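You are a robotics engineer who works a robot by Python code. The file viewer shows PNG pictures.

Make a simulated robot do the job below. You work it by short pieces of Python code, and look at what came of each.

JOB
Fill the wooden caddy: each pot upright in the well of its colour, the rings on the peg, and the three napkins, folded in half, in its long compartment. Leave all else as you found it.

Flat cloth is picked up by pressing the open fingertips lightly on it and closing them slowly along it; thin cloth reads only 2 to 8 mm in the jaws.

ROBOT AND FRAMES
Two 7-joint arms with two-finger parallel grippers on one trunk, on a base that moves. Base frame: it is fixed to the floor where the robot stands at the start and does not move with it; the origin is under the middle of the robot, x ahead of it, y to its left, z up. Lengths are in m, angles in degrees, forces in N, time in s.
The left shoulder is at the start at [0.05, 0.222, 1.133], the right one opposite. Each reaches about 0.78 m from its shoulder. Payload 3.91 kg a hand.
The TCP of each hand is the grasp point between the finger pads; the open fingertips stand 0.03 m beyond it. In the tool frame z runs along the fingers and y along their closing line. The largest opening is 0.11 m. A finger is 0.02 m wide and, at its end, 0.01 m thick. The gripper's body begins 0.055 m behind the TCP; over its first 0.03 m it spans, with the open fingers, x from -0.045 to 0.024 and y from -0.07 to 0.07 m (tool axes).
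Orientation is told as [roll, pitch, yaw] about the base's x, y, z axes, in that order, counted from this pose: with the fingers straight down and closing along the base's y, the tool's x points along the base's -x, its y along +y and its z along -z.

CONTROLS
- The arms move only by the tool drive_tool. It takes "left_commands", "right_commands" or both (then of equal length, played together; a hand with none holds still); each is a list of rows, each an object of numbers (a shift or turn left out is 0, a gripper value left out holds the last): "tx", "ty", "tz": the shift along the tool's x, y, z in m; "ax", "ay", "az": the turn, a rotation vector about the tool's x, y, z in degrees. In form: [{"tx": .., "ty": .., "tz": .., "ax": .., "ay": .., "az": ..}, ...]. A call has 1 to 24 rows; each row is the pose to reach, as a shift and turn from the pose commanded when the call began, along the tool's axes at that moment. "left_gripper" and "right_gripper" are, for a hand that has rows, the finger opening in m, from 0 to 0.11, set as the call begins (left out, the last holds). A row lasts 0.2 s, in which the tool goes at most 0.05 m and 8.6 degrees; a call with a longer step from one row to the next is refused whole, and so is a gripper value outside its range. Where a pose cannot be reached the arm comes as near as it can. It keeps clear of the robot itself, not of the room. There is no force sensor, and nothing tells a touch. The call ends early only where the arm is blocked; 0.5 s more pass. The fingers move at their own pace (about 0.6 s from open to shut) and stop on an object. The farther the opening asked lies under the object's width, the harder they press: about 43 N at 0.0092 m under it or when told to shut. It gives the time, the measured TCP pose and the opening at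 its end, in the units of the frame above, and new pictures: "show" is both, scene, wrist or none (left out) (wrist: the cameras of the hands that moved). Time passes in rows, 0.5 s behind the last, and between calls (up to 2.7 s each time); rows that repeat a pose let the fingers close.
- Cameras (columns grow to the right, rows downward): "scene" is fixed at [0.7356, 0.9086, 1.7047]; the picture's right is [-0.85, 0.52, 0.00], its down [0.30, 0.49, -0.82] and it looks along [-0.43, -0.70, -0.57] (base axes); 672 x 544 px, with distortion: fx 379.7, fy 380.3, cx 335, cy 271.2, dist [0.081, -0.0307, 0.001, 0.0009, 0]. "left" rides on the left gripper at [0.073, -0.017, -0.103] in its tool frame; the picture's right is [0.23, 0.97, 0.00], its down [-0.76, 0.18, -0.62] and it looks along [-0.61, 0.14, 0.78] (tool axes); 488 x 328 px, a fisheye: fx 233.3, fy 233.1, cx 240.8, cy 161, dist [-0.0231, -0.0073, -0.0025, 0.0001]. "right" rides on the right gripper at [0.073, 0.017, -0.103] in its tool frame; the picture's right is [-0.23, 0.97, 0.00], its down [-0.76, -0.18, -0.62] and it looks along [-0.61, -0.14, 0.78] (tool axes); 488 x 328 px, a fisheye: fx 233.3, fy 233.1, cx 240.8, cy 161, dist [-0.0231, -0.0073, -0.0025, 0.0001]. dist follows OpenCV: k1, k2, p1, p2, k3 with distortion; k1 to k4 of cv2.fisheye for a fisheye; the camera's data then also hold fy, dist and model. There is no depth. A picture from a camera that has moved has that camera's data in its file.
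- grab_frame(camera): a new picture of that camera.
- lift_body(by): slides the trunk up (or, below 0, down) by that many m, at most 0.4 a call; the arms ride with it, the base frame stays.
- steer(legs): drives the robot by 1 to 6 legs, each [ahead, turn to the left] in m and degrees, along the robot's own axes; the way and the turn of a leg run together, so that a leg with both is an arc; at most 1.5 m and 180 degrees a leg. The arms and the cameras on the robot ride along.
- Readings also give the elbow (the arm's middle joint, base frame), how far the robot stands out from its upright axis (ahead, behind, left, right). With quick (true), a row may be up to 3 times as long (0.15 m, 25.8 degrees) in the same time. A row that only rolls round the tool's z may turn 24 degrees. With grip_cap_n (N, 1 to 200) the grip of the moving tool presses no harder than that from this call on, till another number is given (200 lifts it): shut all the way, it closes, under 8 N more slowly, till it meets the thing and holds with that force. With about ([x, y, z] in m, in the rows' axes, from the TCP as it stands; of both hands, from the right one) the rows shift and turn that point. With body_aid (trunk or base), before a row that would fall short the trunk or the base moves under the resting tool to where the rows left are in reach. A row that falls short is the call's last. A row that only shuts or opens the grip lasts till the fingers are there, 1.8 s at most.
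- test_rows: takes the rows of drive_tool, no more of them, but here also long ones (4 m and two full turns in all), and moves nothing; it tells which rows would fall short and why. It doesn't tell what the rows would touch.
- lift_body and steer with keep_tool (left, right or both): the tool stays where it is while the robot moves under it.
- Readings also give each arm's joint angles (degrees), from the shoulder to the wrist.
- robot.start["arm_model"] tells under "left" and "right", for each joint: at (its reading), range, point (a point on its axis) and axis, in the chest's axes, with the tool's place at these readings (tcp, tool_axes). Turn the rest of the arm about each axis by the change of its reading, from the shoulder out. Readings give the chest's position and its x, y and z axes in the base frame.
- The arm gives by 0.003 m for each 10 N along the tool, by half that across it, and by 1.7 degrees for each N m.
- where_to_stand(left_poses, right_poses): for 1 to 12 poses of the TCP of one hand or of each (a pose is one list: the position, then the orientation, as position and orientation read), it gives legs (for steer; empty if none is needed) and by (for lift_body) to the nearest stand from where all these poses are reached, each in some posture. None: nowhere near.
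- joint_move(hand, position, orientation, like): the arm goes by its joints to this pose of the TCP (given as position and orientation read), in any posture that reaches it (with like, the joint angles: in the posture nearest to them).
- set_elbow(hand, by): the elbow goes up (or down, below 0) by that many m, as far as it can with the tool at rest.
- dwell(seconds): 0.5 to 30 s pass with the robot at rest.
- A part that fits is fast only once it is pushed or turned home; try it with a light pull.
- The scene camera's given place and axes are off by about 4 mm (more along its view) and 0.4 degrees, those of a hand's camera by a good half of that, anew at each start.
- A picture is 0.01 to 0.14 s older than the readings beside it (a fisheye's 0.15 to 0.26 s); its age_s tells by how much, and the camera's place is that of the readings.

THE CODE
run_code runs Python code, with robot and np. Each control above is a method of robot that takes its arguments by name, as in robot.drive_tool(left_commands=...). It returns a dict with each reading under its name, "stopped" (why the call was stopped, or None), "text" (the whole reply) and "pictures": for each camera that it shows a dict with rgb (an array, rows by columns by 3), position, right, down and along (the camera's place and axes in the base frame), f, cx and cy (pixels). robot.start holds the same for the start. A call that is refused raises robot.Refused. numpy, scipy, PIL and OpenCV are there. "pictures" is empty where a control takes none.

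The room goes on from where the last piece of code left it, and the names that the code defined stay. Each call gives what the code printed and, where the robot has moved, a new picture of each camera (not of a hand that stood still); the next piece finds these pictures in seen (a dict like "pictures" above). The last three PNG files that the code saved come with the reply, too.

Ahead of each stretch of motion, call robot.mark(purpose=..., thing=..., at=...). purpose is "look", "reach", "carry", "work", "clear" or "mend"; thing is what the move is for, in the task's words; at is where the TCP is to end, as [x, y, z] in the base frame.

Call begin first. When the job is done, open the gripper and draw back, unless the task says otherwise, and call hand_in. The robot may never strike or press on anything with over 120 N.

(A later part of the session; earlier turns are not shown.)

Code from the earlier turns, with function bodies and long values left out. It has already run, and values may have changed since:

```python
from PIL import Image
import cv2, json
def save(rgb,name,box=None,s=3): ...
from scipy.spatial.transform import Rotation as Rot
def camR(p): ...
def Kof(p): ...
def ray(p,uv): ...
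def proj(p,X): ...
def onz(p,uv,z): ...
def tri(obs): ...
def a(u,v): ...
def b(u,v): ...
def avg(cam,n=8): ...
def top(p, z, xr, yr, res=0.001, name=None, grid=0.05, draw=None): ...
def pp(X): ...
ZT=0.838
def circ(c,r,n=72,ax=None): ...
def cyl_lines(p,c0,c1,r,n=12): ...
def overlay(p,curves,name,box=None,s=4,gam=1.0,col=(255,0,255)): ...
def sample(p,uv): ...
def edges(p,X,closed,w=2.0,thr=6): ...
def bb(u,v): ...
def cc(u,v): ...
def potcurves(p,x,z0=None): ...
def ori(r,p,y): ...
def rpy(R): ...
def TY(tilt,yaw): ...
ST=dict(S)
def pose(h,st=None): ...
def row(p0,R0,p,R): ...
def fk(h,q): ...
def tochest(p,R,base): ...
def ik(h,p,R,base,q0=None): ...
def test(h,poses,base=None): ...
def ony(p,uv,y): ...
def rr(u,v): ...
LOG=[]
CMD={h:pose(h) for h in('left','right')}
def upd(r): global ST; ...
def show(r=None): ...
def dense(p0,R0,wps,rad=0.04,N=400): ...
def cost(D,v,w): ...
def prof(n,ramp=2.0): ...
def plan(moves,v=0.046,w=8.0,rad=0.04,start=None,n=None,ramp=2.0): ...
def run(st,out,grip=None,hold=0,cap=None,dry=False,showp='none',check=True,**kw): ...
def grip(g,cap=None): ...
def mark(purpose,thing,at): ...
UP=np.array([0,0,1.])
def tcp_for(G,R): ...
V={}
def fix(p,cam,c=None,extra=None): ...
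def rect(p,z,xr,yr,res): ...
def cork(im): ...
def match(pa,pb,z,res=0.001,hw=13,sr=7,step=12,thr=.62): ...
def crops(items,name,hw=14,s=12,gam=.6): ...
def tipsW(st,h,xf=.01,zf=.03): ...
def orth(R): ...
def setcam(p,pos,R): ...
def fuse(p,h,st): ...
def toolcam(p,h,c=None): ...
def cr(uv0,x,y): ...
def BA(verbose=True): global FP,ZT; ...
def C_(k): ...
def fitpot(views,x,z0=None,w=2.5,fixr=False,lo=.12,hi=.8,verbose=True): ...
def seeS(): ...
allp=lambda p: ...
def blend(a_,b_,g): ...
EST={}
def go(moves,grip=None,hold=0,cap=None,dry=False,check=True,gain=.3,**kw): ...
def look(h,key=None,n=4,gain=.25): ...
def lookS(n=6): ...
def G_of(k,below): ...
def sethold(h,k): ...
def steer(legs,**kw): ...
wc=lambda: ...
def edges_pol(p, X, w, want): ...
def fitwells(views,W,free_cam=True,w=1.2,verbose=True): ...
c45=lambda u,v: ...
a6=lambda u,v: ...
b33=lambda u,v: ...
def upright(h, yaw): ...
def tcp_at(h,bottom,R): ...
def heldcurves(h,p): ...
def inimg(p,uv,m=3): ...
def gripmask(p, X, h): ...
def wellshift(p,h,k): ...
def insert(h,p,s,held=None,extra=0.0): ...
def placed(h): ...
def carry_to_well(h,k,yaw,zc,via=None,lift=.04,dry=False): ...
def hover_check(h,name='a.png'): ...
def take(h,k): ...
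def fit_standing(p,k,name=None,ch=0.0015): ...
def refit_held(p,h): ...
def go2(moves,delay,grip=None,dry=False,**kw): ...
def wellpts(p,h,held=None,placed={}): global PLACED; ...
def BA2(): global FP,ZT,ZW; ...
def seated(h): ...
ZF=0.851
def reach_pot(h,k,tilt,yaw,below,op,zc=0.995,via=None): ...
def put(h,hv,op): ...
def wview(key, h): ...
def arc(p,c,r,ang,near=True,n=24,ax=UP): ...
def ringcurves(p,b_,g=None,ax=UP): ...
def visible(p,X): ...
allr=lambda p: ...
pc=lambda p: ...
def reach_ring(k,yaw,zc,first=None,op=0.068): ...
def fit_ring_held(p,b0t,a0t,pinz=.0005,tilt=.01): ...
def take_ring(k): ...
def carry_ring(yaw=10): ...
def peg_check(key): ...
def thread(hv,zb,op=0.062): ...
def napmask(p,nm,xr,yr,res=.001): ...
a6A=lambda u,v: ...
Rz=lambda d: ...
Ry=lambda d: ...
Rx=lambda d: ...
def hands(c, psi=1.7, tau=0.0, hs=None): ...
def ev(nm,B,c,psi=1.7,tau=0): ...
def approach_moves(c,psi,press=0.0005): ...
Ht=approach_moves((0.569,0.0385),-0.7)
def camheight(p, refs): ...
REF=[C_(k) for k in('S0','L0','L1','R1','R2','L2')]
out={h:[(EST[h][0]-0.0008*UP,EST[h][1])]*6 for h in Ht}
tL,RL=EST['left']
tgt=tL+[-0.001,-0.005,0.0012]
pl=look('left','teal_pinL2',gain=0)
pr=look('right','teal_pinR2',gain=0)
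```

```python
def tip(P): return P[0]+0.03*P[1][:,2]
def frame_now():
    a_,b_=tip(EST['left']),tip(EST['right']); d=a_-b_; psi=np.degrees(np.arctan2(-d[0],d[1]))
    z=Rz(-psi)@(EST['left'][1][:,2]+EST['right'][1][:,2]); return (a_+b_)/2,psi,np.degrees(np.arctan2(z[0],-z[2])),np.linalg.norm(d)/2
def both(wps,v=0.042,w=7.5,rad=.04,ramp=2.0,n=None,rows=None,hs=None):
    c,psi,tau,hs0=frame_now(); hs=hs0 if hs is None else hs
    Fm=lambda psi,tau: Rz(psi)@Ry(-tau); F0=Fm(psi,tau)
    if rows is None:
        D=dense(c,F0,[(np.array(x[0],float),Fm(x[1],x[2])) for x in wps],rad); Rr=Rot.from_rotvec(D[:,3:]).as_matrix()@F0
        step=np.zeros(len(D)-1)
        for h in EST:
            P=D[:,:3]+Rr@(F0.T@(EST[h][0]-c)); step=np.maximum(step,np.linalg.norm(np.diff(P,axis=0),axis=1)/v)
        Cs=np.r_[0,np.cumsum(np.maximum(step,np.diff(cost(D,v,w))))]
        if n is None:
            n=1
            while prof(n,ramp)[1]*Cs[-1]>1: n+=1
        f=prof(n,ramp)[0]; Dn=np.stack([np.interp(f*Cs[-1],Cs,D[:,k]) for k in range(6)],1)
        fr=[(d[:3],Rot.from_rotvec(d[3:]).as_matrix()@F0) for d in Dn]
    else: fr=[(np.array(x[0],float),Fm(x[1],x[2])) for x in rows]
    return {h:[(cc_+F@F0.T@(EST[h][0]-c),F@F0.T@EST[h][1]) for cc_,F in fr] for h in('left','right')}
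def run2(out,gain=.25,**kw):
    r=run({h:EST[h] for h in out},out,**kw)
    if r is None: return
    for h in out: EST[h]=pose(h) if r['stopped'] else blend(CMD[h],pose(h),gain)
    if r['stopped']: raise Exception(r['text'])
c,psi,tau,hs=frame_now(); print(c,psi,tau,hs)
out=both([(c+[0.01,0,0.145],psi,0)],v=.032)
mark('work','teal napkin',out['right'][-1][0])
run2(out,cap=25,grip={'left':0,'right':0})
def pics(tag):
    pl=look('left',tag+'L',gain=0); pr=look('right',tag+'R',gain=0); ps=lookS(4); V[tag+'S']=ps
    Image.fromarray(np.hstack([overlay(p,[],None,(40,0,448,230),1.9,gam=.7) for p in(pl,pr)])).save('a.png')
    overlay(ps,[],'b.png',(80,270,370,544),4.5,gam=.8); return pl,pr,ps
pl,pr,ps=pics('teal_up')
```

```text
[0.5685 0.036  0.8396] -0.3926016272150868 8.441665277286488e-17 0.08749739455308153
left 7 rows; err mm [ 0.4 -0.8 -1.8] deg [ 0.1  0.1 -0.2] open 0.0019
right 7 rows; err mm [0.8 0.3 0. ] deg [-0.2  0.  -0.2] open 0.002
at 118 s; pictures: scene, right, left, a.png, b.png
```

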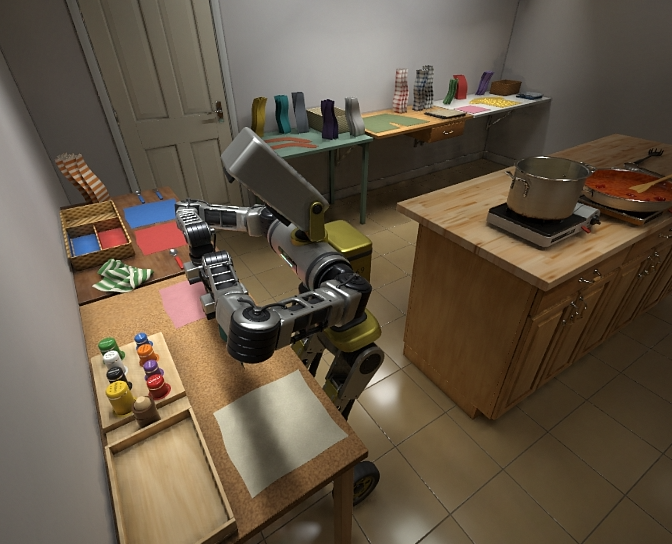

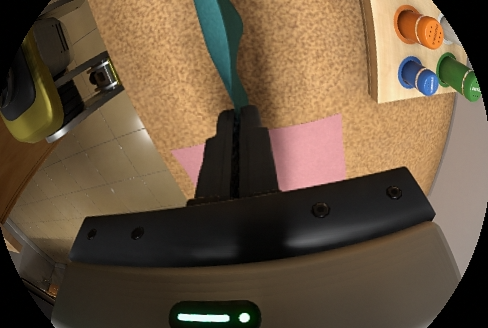

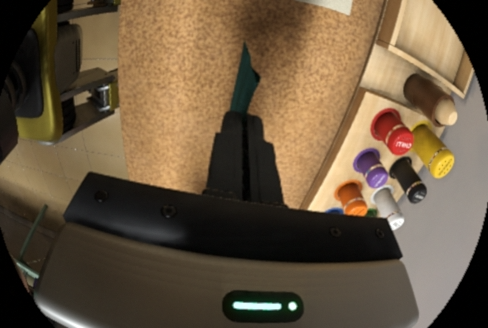

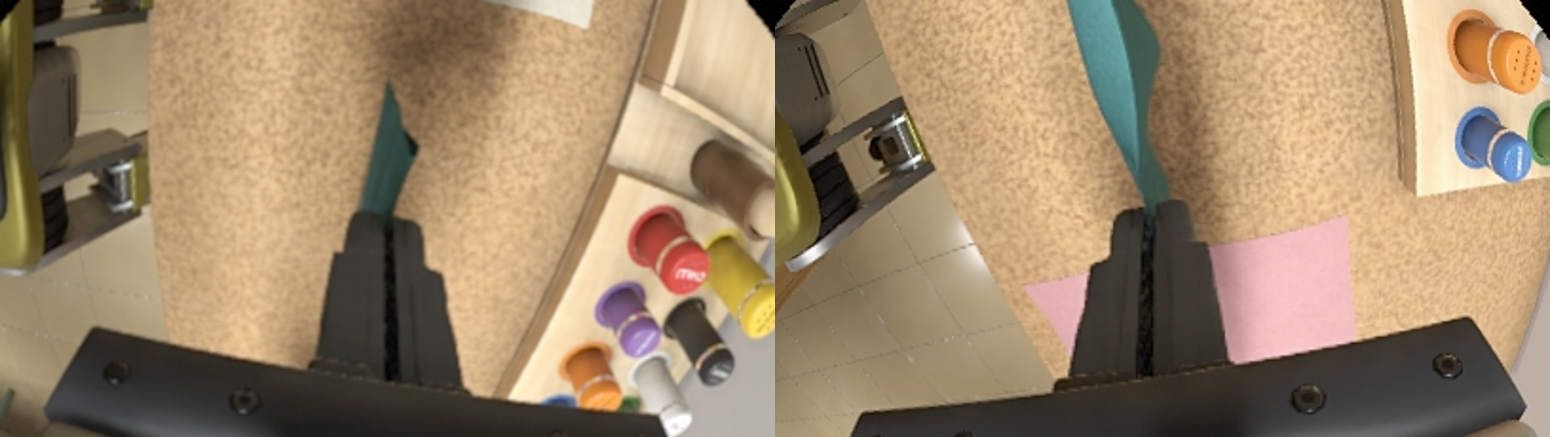

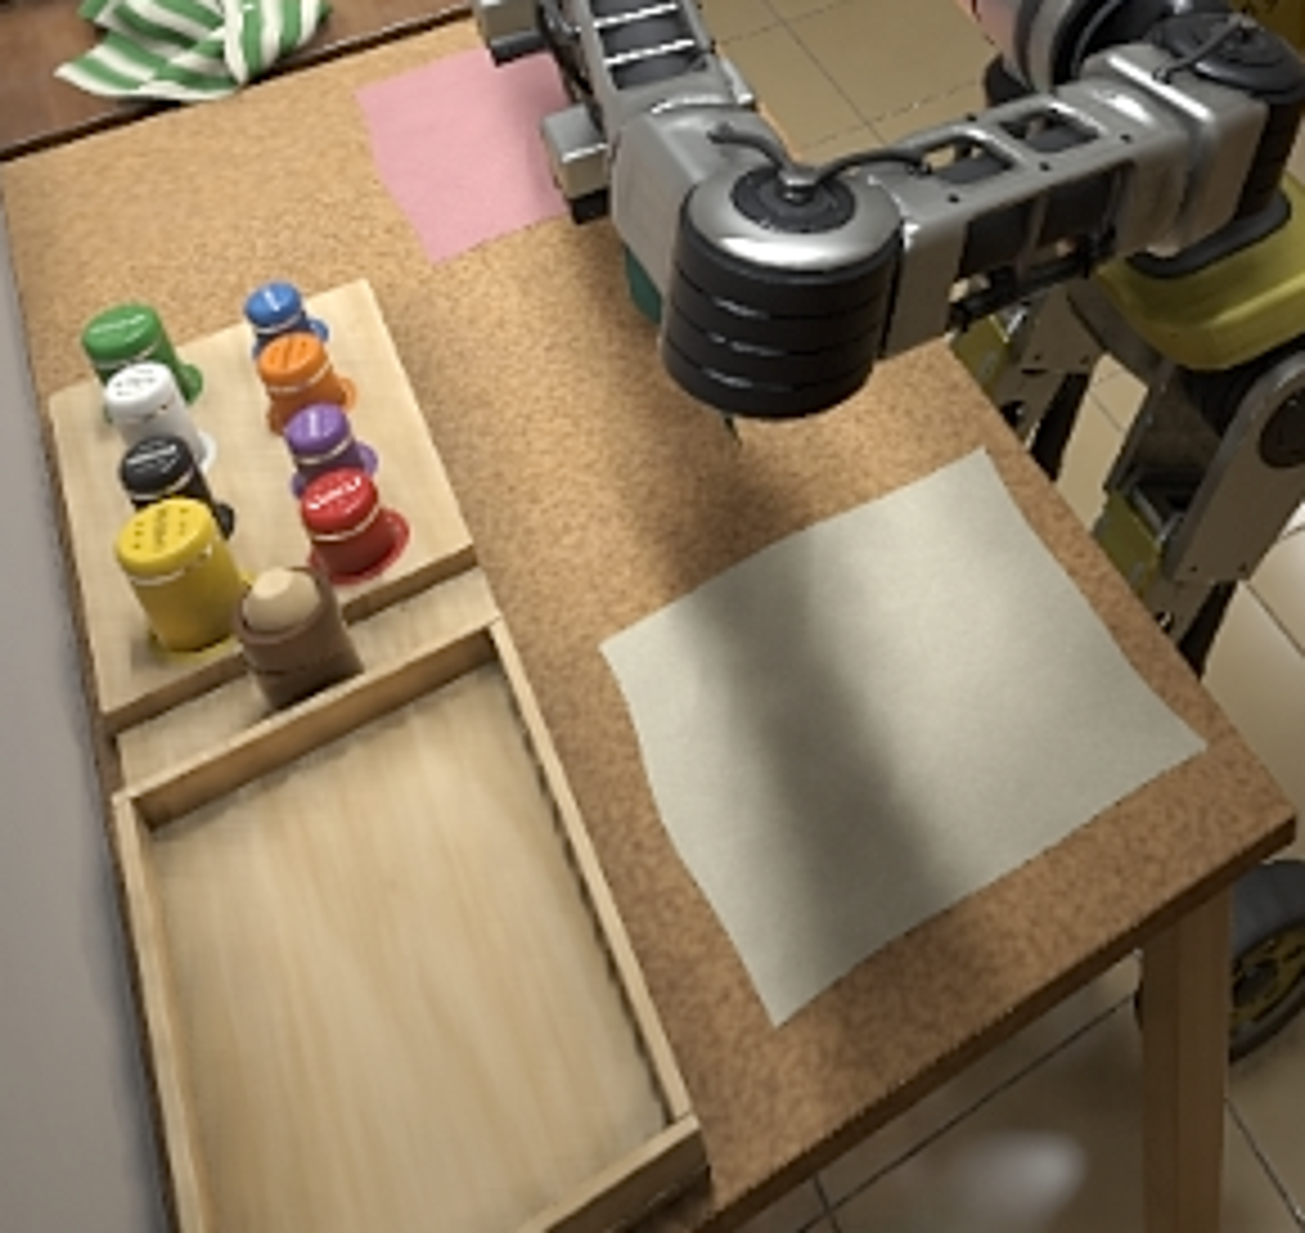

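```python
def steer(legs,**kw):
    b0=np.array(ST['robot x, y, heading']); old=dict(EST); r=upd(robot.steer(legs=legs,**kw)); b1=np.array(ST['robot x, y, heading'])
    Rb=Rz(b1[2]-b0[2]); pred={h:(Rb@(old[h][0]-[b0[0],b0[1],0])+[b1[0],b1[1],0],Rb@old[h][1]) for h in old}
    d=np.mean([pose(h)[0]-pred[h][0] for h in old],0); print('pred err',(d*1000).round(1))
    for h in EST: EST[h]=blend((pred[h][0]+d*.5,pred[h][1]),pose(h),.2) if np.linalg.norm(pose(h)[0]-pred[h][0])<.006 else pose(h)
    print(r['stopped']); show(); return r
mark('carry','teal napkin',[0.57,0.04,1.015])
steer([[-0.029,18.6]])
print(frame_now())
out=both([((0.66,0.345,1.0),4,8),((0.86,0.362,1.0),1.7,33),((0.882,0.362,0.975),1.7,35)],rad=.06)
run2(out,dry=True)
```

```text
pred err [ 3.7 -2.2 -0.4]
None
left [0.5286, 0.2122, 1.0144] [0.0, 0.0, -72.5] open 0.0019 q [108.8, 22.0, -93.8, 120.7, 106.8, -84.1, 6.9] elb [0.4566, 0.493, 1.2273]
right [0.5813, 0.048, 1.0136] [0.0, -0.2, -72.2] open 0.002 q [88.4, 46.3, -72.7, 132.7, -79.7, 102.7, -2.5] elb [0.6373, -0.2259, 1.139]
t 119.4 base [0.2471, 0.0935, 18.1] chest [0.2493, 0.0939, 1.1369] stopped None
(array([0.5535, 0.131 , 0.9841]), np.float64(18.234875422518783), np.float64(-0.010190815379891487), np.float64(0.08715874998798488))
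13 rows: every row is in reach
at 120 s; pictures: scene, right, left
```

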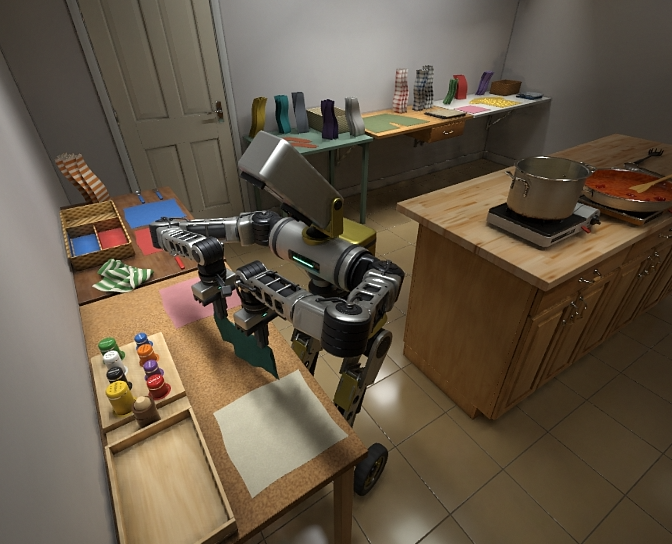

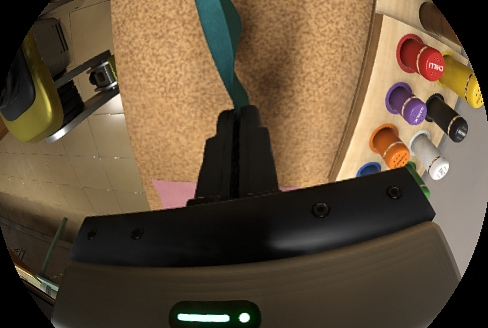

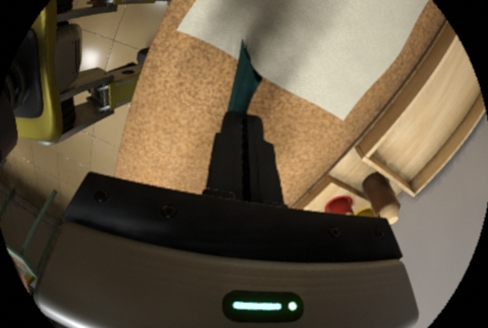

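```python
ps=lookS(8); pl=look('left','tL',gain=.3); pr=look('right','tR',gain=.3)
c,psi,tau,hs=frame_now(); print(c,psi,hs)
def sideview(p,c,psi,name,res=.0004):
    u=Rz(psi)@[0,1,0]; ss=np.arange(-.17,.17,res); zs=np.arange(.05,-.17,-res); Z,Sx=np.meshgrid(zs,ss,indexing='ij')
    uv=proj(p,c+Sx.ravel()[:,None]*u+Z.ravel()[:,None]*UP).astype(np.float32)
    im=cv2.remap(p['rgb'],uv[:,0].reshape(Z.shape),uv[:,1].reshape(Z.shape),cv2.INTER_CUBIC); im=np.clip(255*(im/255.)**.7,0,255).astype(np.uint8)
    for z in np.arange(0,-.16,-.02):
        r=int((.05-z)/res); cv2.line(im,(0,r),(im.shape[1],r),(255,255,255),1); cv2.putText(im,'%.2f'%z,(2,r-2),0,.4,(255,255,0),1)
    for s_ in np.arange(-.15,.16,.05):
        q=int((s_+.17)/res); cv2.line(im,(q,0),(q,im.shape[0]),(255,255,255),1); cv2.putText(im,'%.2f'%s_,(q+2,12),0,.4,(255,255,0),1)
    Image.fromarray(im).save(name)
sideview(ps,c,psi,'a.png')
overlay(ps,[],'b.png',(190,290,310,400),9,gam=.7)
```

```text
[0.5539 0.1309 0.9841] 18.29298775811522 0.08710953833281765
at 120 s; pictures: a.png, b.png
```

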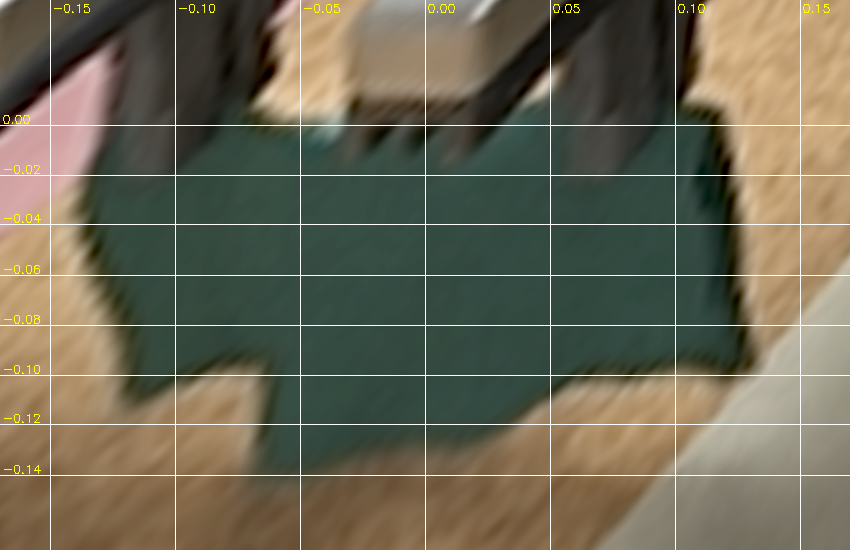

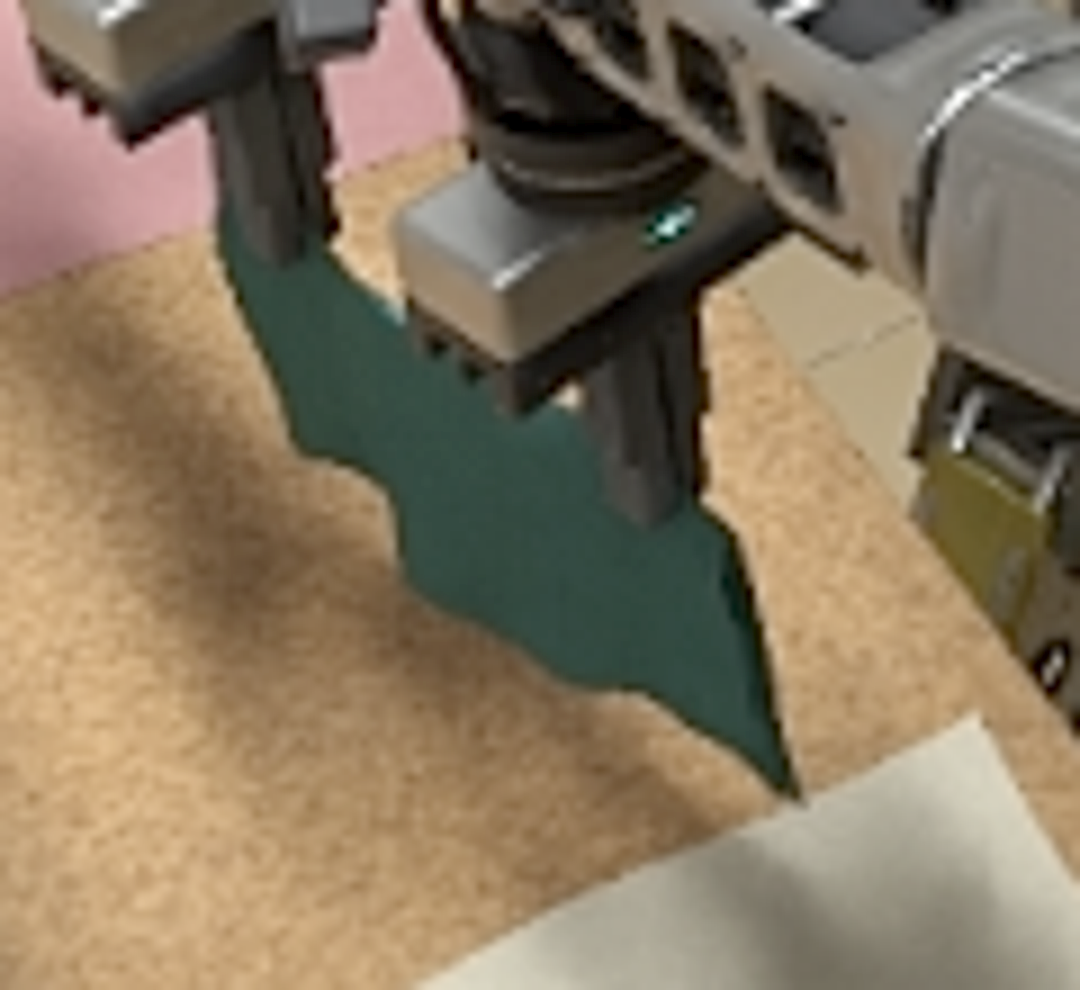

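```python
def spread(out,d):
    n=len(out['left'])
    for i in range(n):
        u=out['left'][i][0]-out['right'][i][0]; u/=np.linalg.norm(u); k=d/2*min(1,(i+1)/(n*.6))
        out['left'][i]=(out['left'][i][0]+u*k,out['left'][i][1]); out['right'][i]=(out['right'][i][0]-u*k,out['right'][i][1])
    return out
YC=0.365
out=spread(both([((0.66,0.345,1.008),4,8),((0.85,YC,1.005),1.7,32),((0.887,YC,0.978),1.7,35)],rad=.06,ramp=3),.002)
mark('carry','teal napkin',out['right'][-1][0])
run2(out); show()
pl,pr,ps=pics('teal_start'); print(frame_now())
```

```text
left 14 rows; err mm [-0.  -4.2  1.2] deg [ 0.1  0.2 -0.1] open 0.0019
right 14 rows; err mm [ 1.1 -0.7 -0.5] deg [-0.2  0.1 -0.1] open 0.002
left [0.867, 0.4484, 1.004] [34.8, 0.4, -88.8] open 0.0019 q [93.5, 20.5, -92.5, 51.2, 83.7, -57.4, -73.5] elb [0.4744, 0.4889, 1.1545]
right [0.8737, 0.2758, 1.0018] [34.9, 0.0, -88.8] open 0.002 q [94.7, -1.2, -95.1, 49.4, -115.9, 76.4, -18.6] elb [0.6385, 0.0133, 1.1617]
t 123.5 base [0.247, 0.0935, 18.2] chest [0.2488, 0.0937, 1.1374] stopped None
(array([0.8871, 0.3644, 0.9781]), np.float64(1.9083991660209554), np.float64(34.96225610377158), np.float64(0.08769539720939772))
at 124 s; pictures: scene, right, left, a.png, b.png
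```

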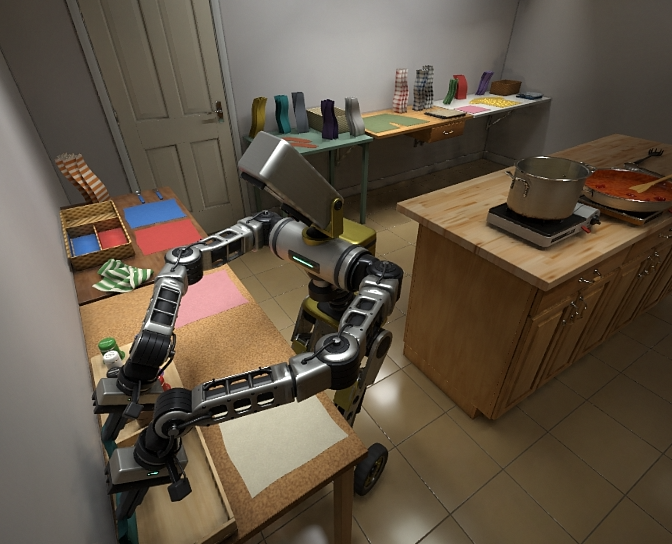

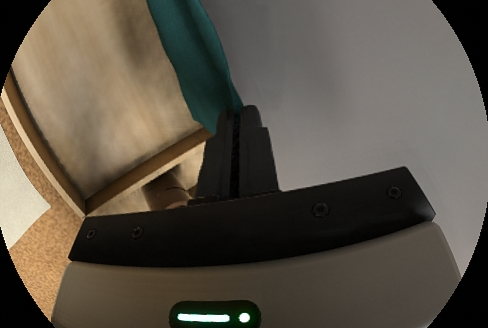

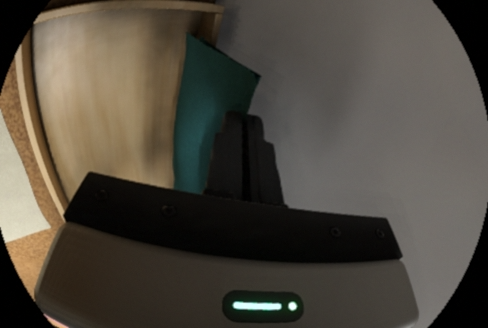

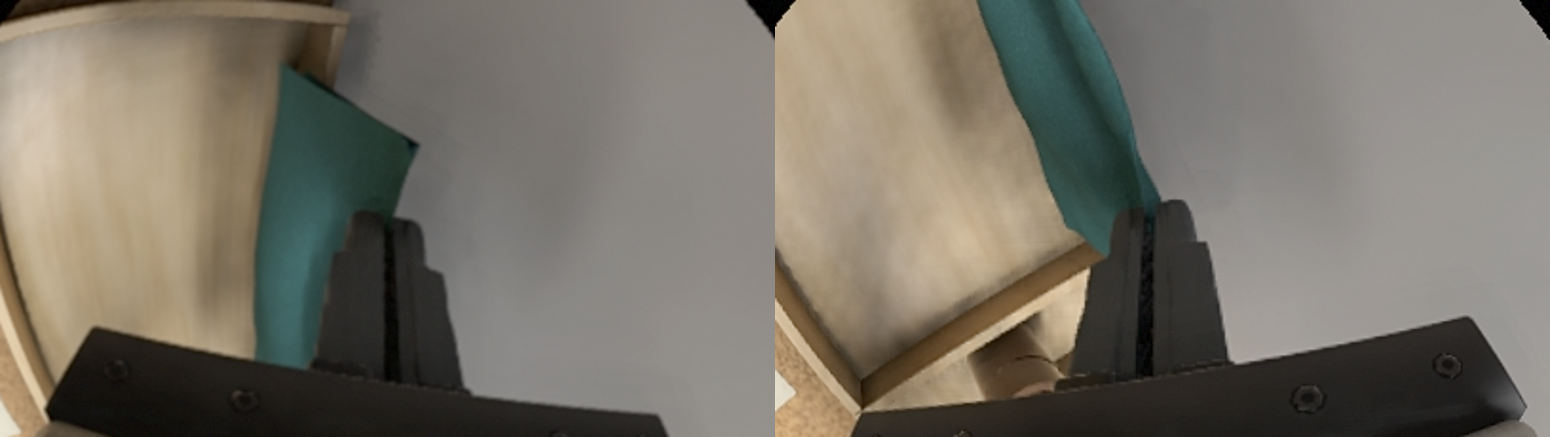

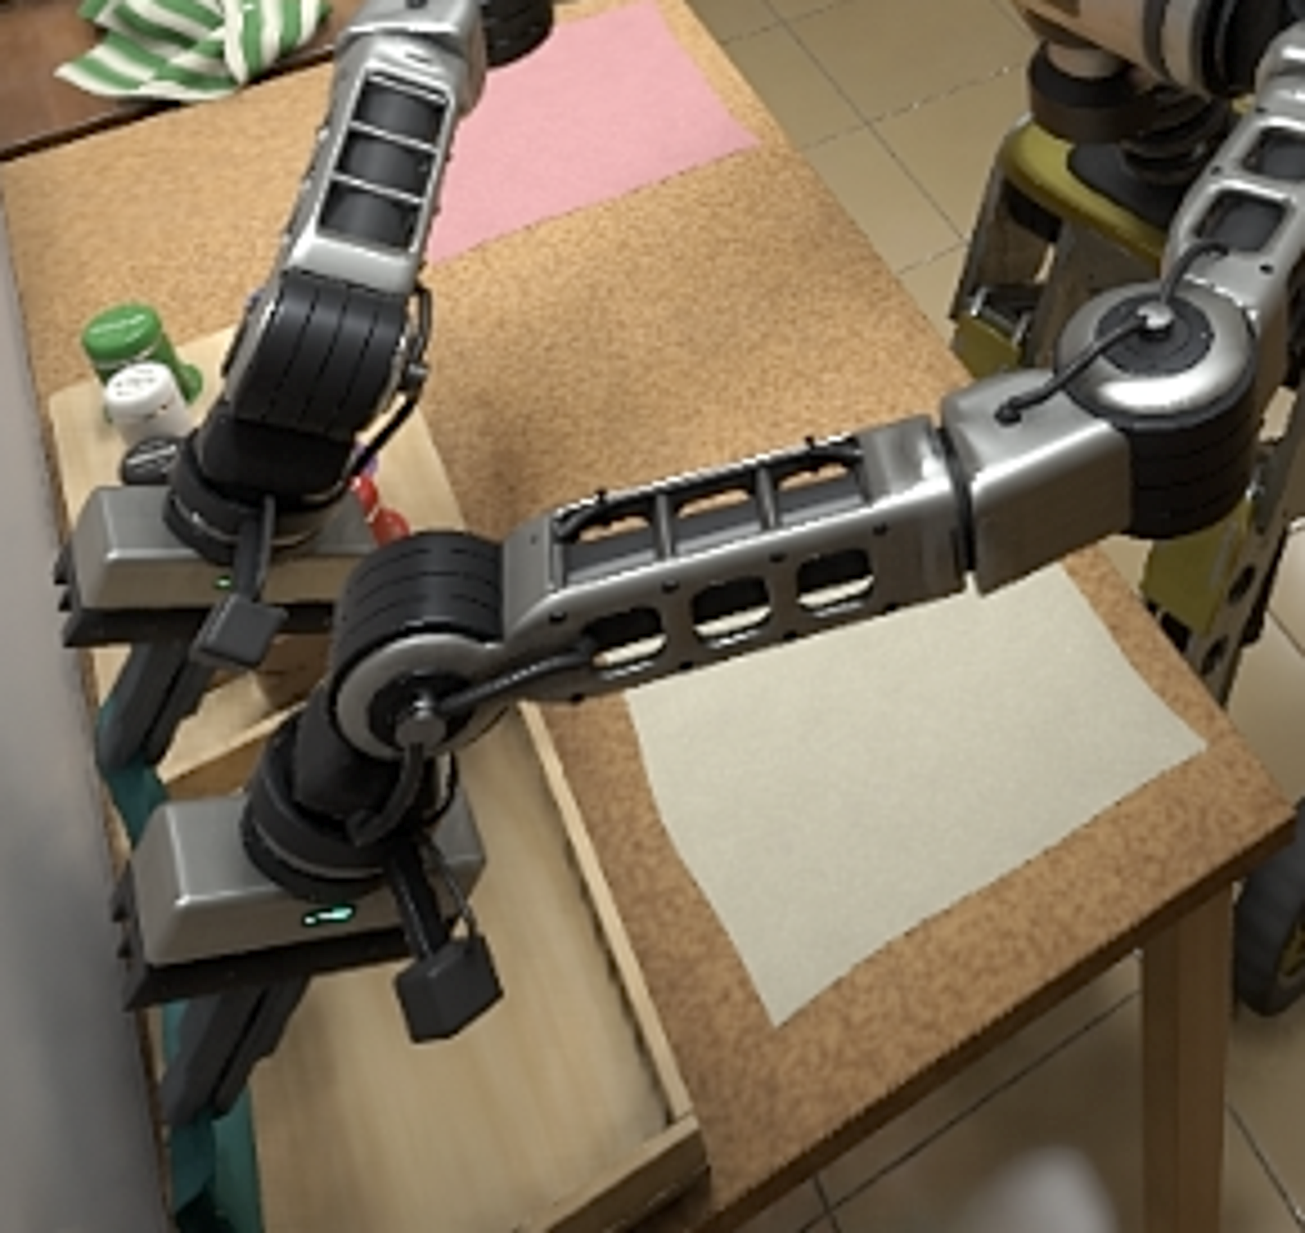

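```python
for z in(0.858,0.866,0.874):
    print(z,onz(pl,[(189,34),(180,90),(175,150),(177,190)],z)[:,:2].ravel(),onz(pr,[(148,5),(160,45),(175,85),(181,120)],z)[:,:2].ravel())
def compcurves():
    o=[]
    for z in(ZF,.879):
        q=np.array([[0.7402,0.2145,z],[0.9135,0.2195,z],[0.9045,0.515,z],[0.7318,0.510,z],[0.7402,0.2145,z]])
        o+=[np.linspace(q[i],q[i+1],30) for i in range(4)]
    return o
Image.fromarray(np.hstack([overlay(p,compcurves(),None,(0,0,300,230),2.6,gam=.6) for p in(pl,pr)])).save('a.png')
print(fk('left',ST['left_joint angles'])[0],fk('right',ST['right_joint angles'])[0],avg('left',1)['position'],pl['position'],EST['left'][0],EST['right'][0])
```

```text
0.858 [0.8928 0.4857 0.8932 0.4218 0.8956 0.3382 0.9039 0.2602] [0.8889 0.3736 0.8884 0.3282 0.8899 0.2816 0.8827 0.2418]
0.866 [0.8891 0.487  0.8895 0.4254 0.8919 0.3448 0.8999 0.2696] [0.8868 0.3726 0.8864 0.3287 0.8878 0.2837 0.8809 0.2452]
0.874 [0.8855 0.4883 0.8859 0.429  0.8881 0.3514 0.8959 0.279 ] [0.8848 0.3715 0.8844 0.3291 0.8857 0.2857 0.8791 0.2486]
[ 0.6974  0.1475 -0.1327] [ 0.6496 -0.0183 -0.1352] [0.7935 0.5206 1.0792] [0.7927 0.5208 1.0794] [0.867  0.4515 1.0031] [0.8728 0.2763 1.0022]
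at 124 s; pictures: a.png
```

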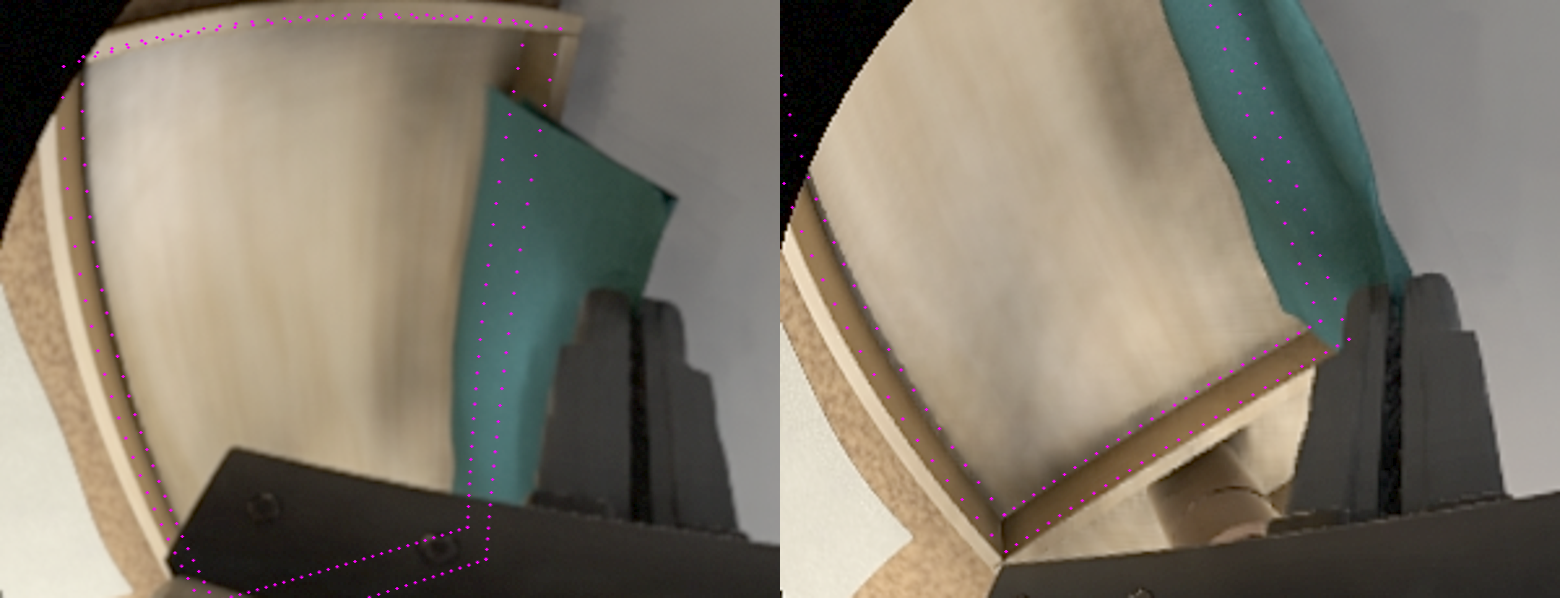

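```python
def stroke(dz=0.,dx=0.,yc=0.363):
    P=[(0.886,.116,35),(0.875,.104,35),(0.856,.093,33),(0.830,.074,30),(0.802,.049,26),(0.782,.028,22),(0.772,.017,20),(0.770,.014,20)]
    return both(None,rows=[((x+dx,yc,ZF+h+dz),1.7,t_) for x,h,t_ in P])
out=stroke()
mark('carry','teal napkin',out['right'][-1][0])
run2(out); show()
pl,pr,ps=pics('teal_laid'); print(frame_now())
Image.fromarray(np.hstack([top(p,ZF+.003,(0.70,0.94),(0.19,0.54),0.0005) for p in(pl,pr)])).save('c.png')
```

```text
left 8 rows; err mm [ 2.1 -0.5 -0.7] deg [ 0.3 -0.2 -0.3] open 0.0019
right 8 rows; err mm [ 0.2 -1.6 -1.3] deg [-0.2  0.2 -0.2] open 0.002
left [0.7594, 0.4499, 0.8929] [20.2, 0.4, -89.3] open 0.0019 q [88.3, 34.2, -100.1, 76.0, 81.5, -60.9, -62.1] elb [0.4256, 0.5445, 1.1263]
right [0.7624, 0.2736, 0.8915] [19.8, -0.2, -89.1] open 0.002 q [85.2, 3.4, -96.1, 68.9, -112.2, 80.6, -4.1] elb [0.6486, -0.0065, 1.1083]
t 126.3 base [0.247, 0.0935, 18.2] chest [0.2488, 0.0937, 1.137] stopped None
(array([0.7703, 0.3627, 0.8648]), np.float64(1.44636641921425), np.float64(20.000537662811272), np.float64(0.08784400828200548))
at 126 s; pictures: scene, right, left, a.png, b.png, c.png
```

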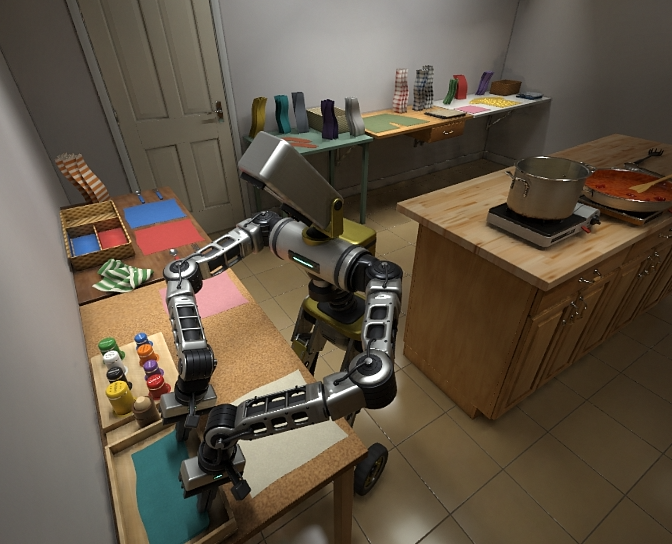

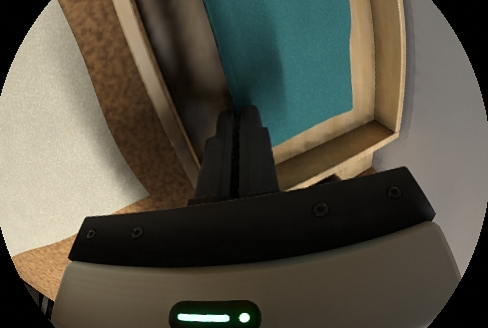

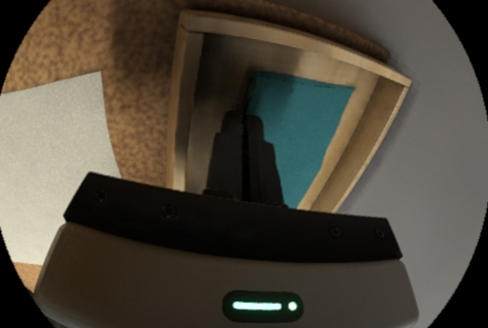

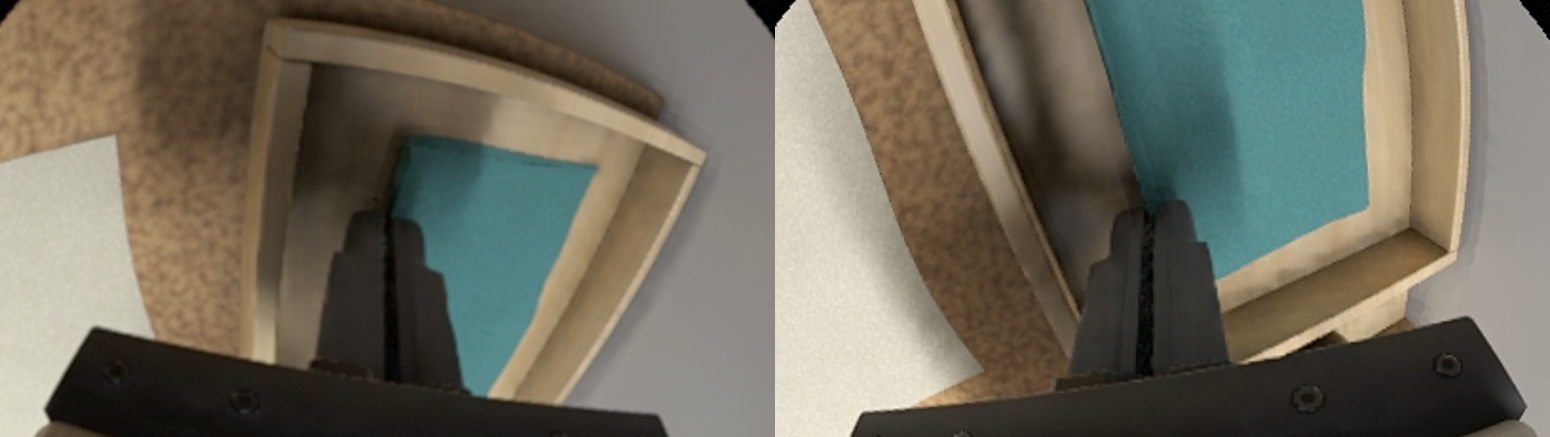

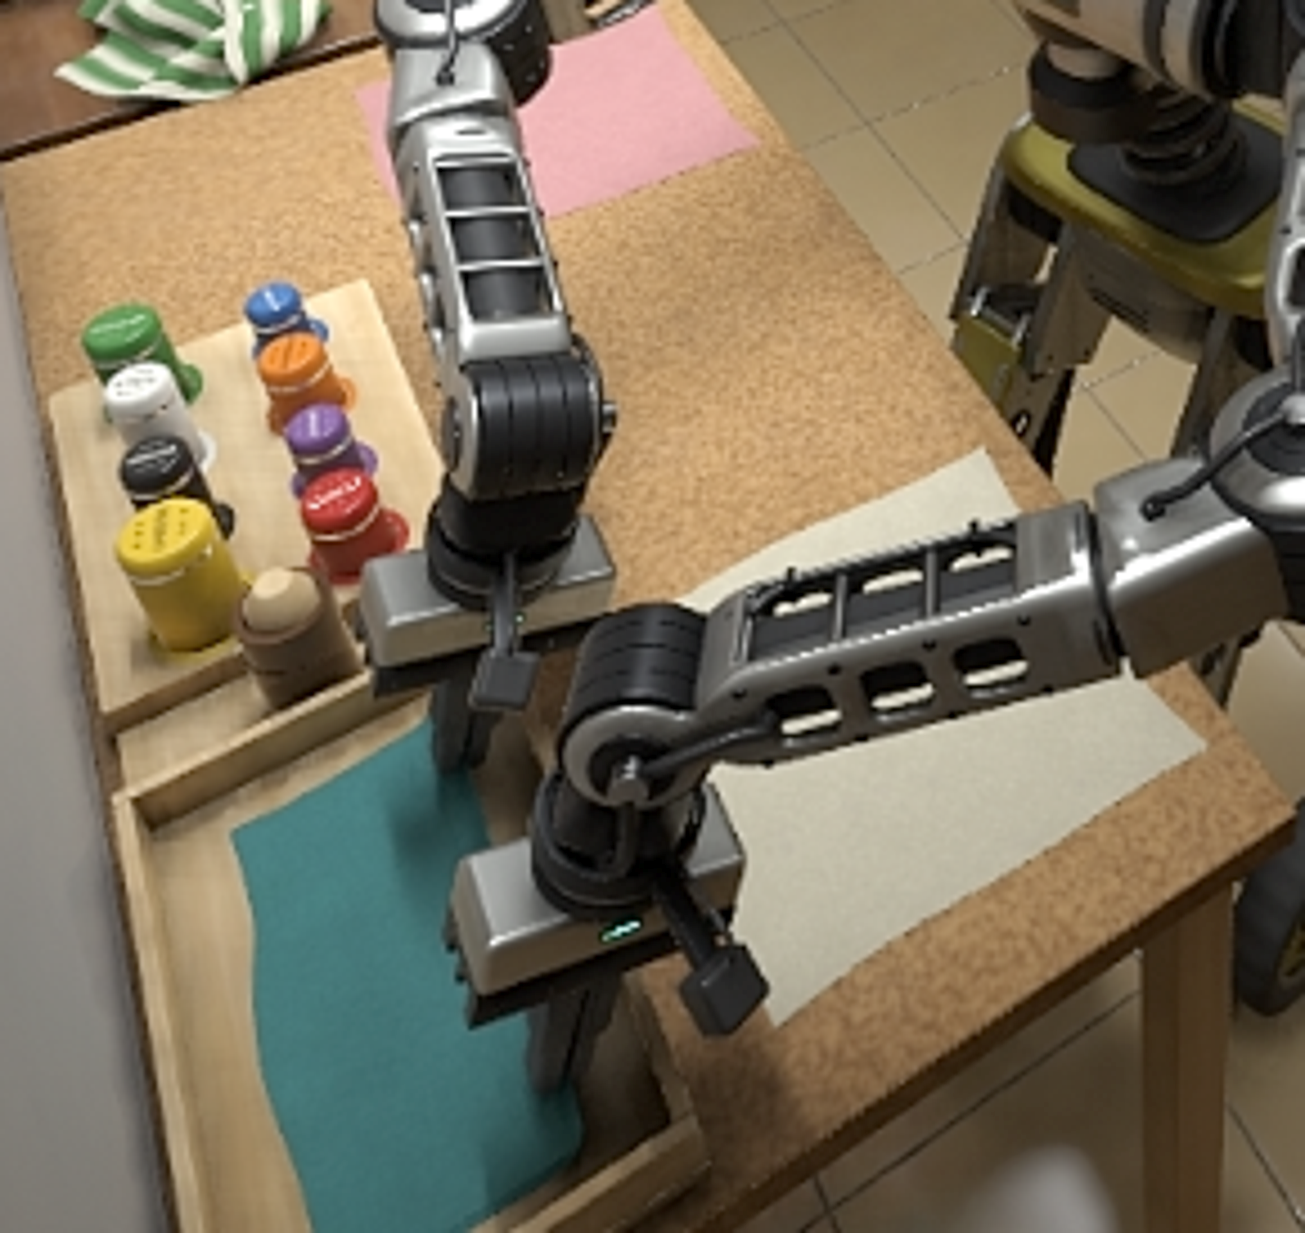

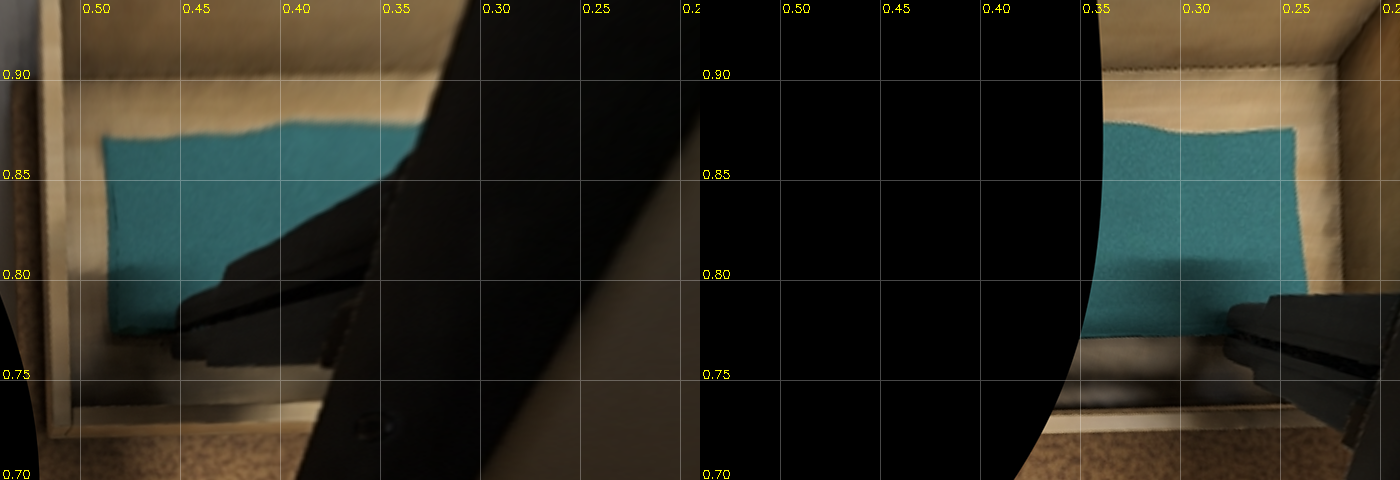

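```python
mark('clear','teal napkin',EST['right'][0])
grip({'left':0.018,'right':0.018})
pl,pr,ps=pics('teal_open')
Image.fromarray(np.hstack([overlay(p,[],None,(170,20,310,160),5.2,gam=.5) for p in(pl,pr)])).save('c.png')
```

```text
{'left': 0.0178, 'right': 0.018} None
at 127 s; pictures: scene, right, left, a.png, b.png, c.png
```

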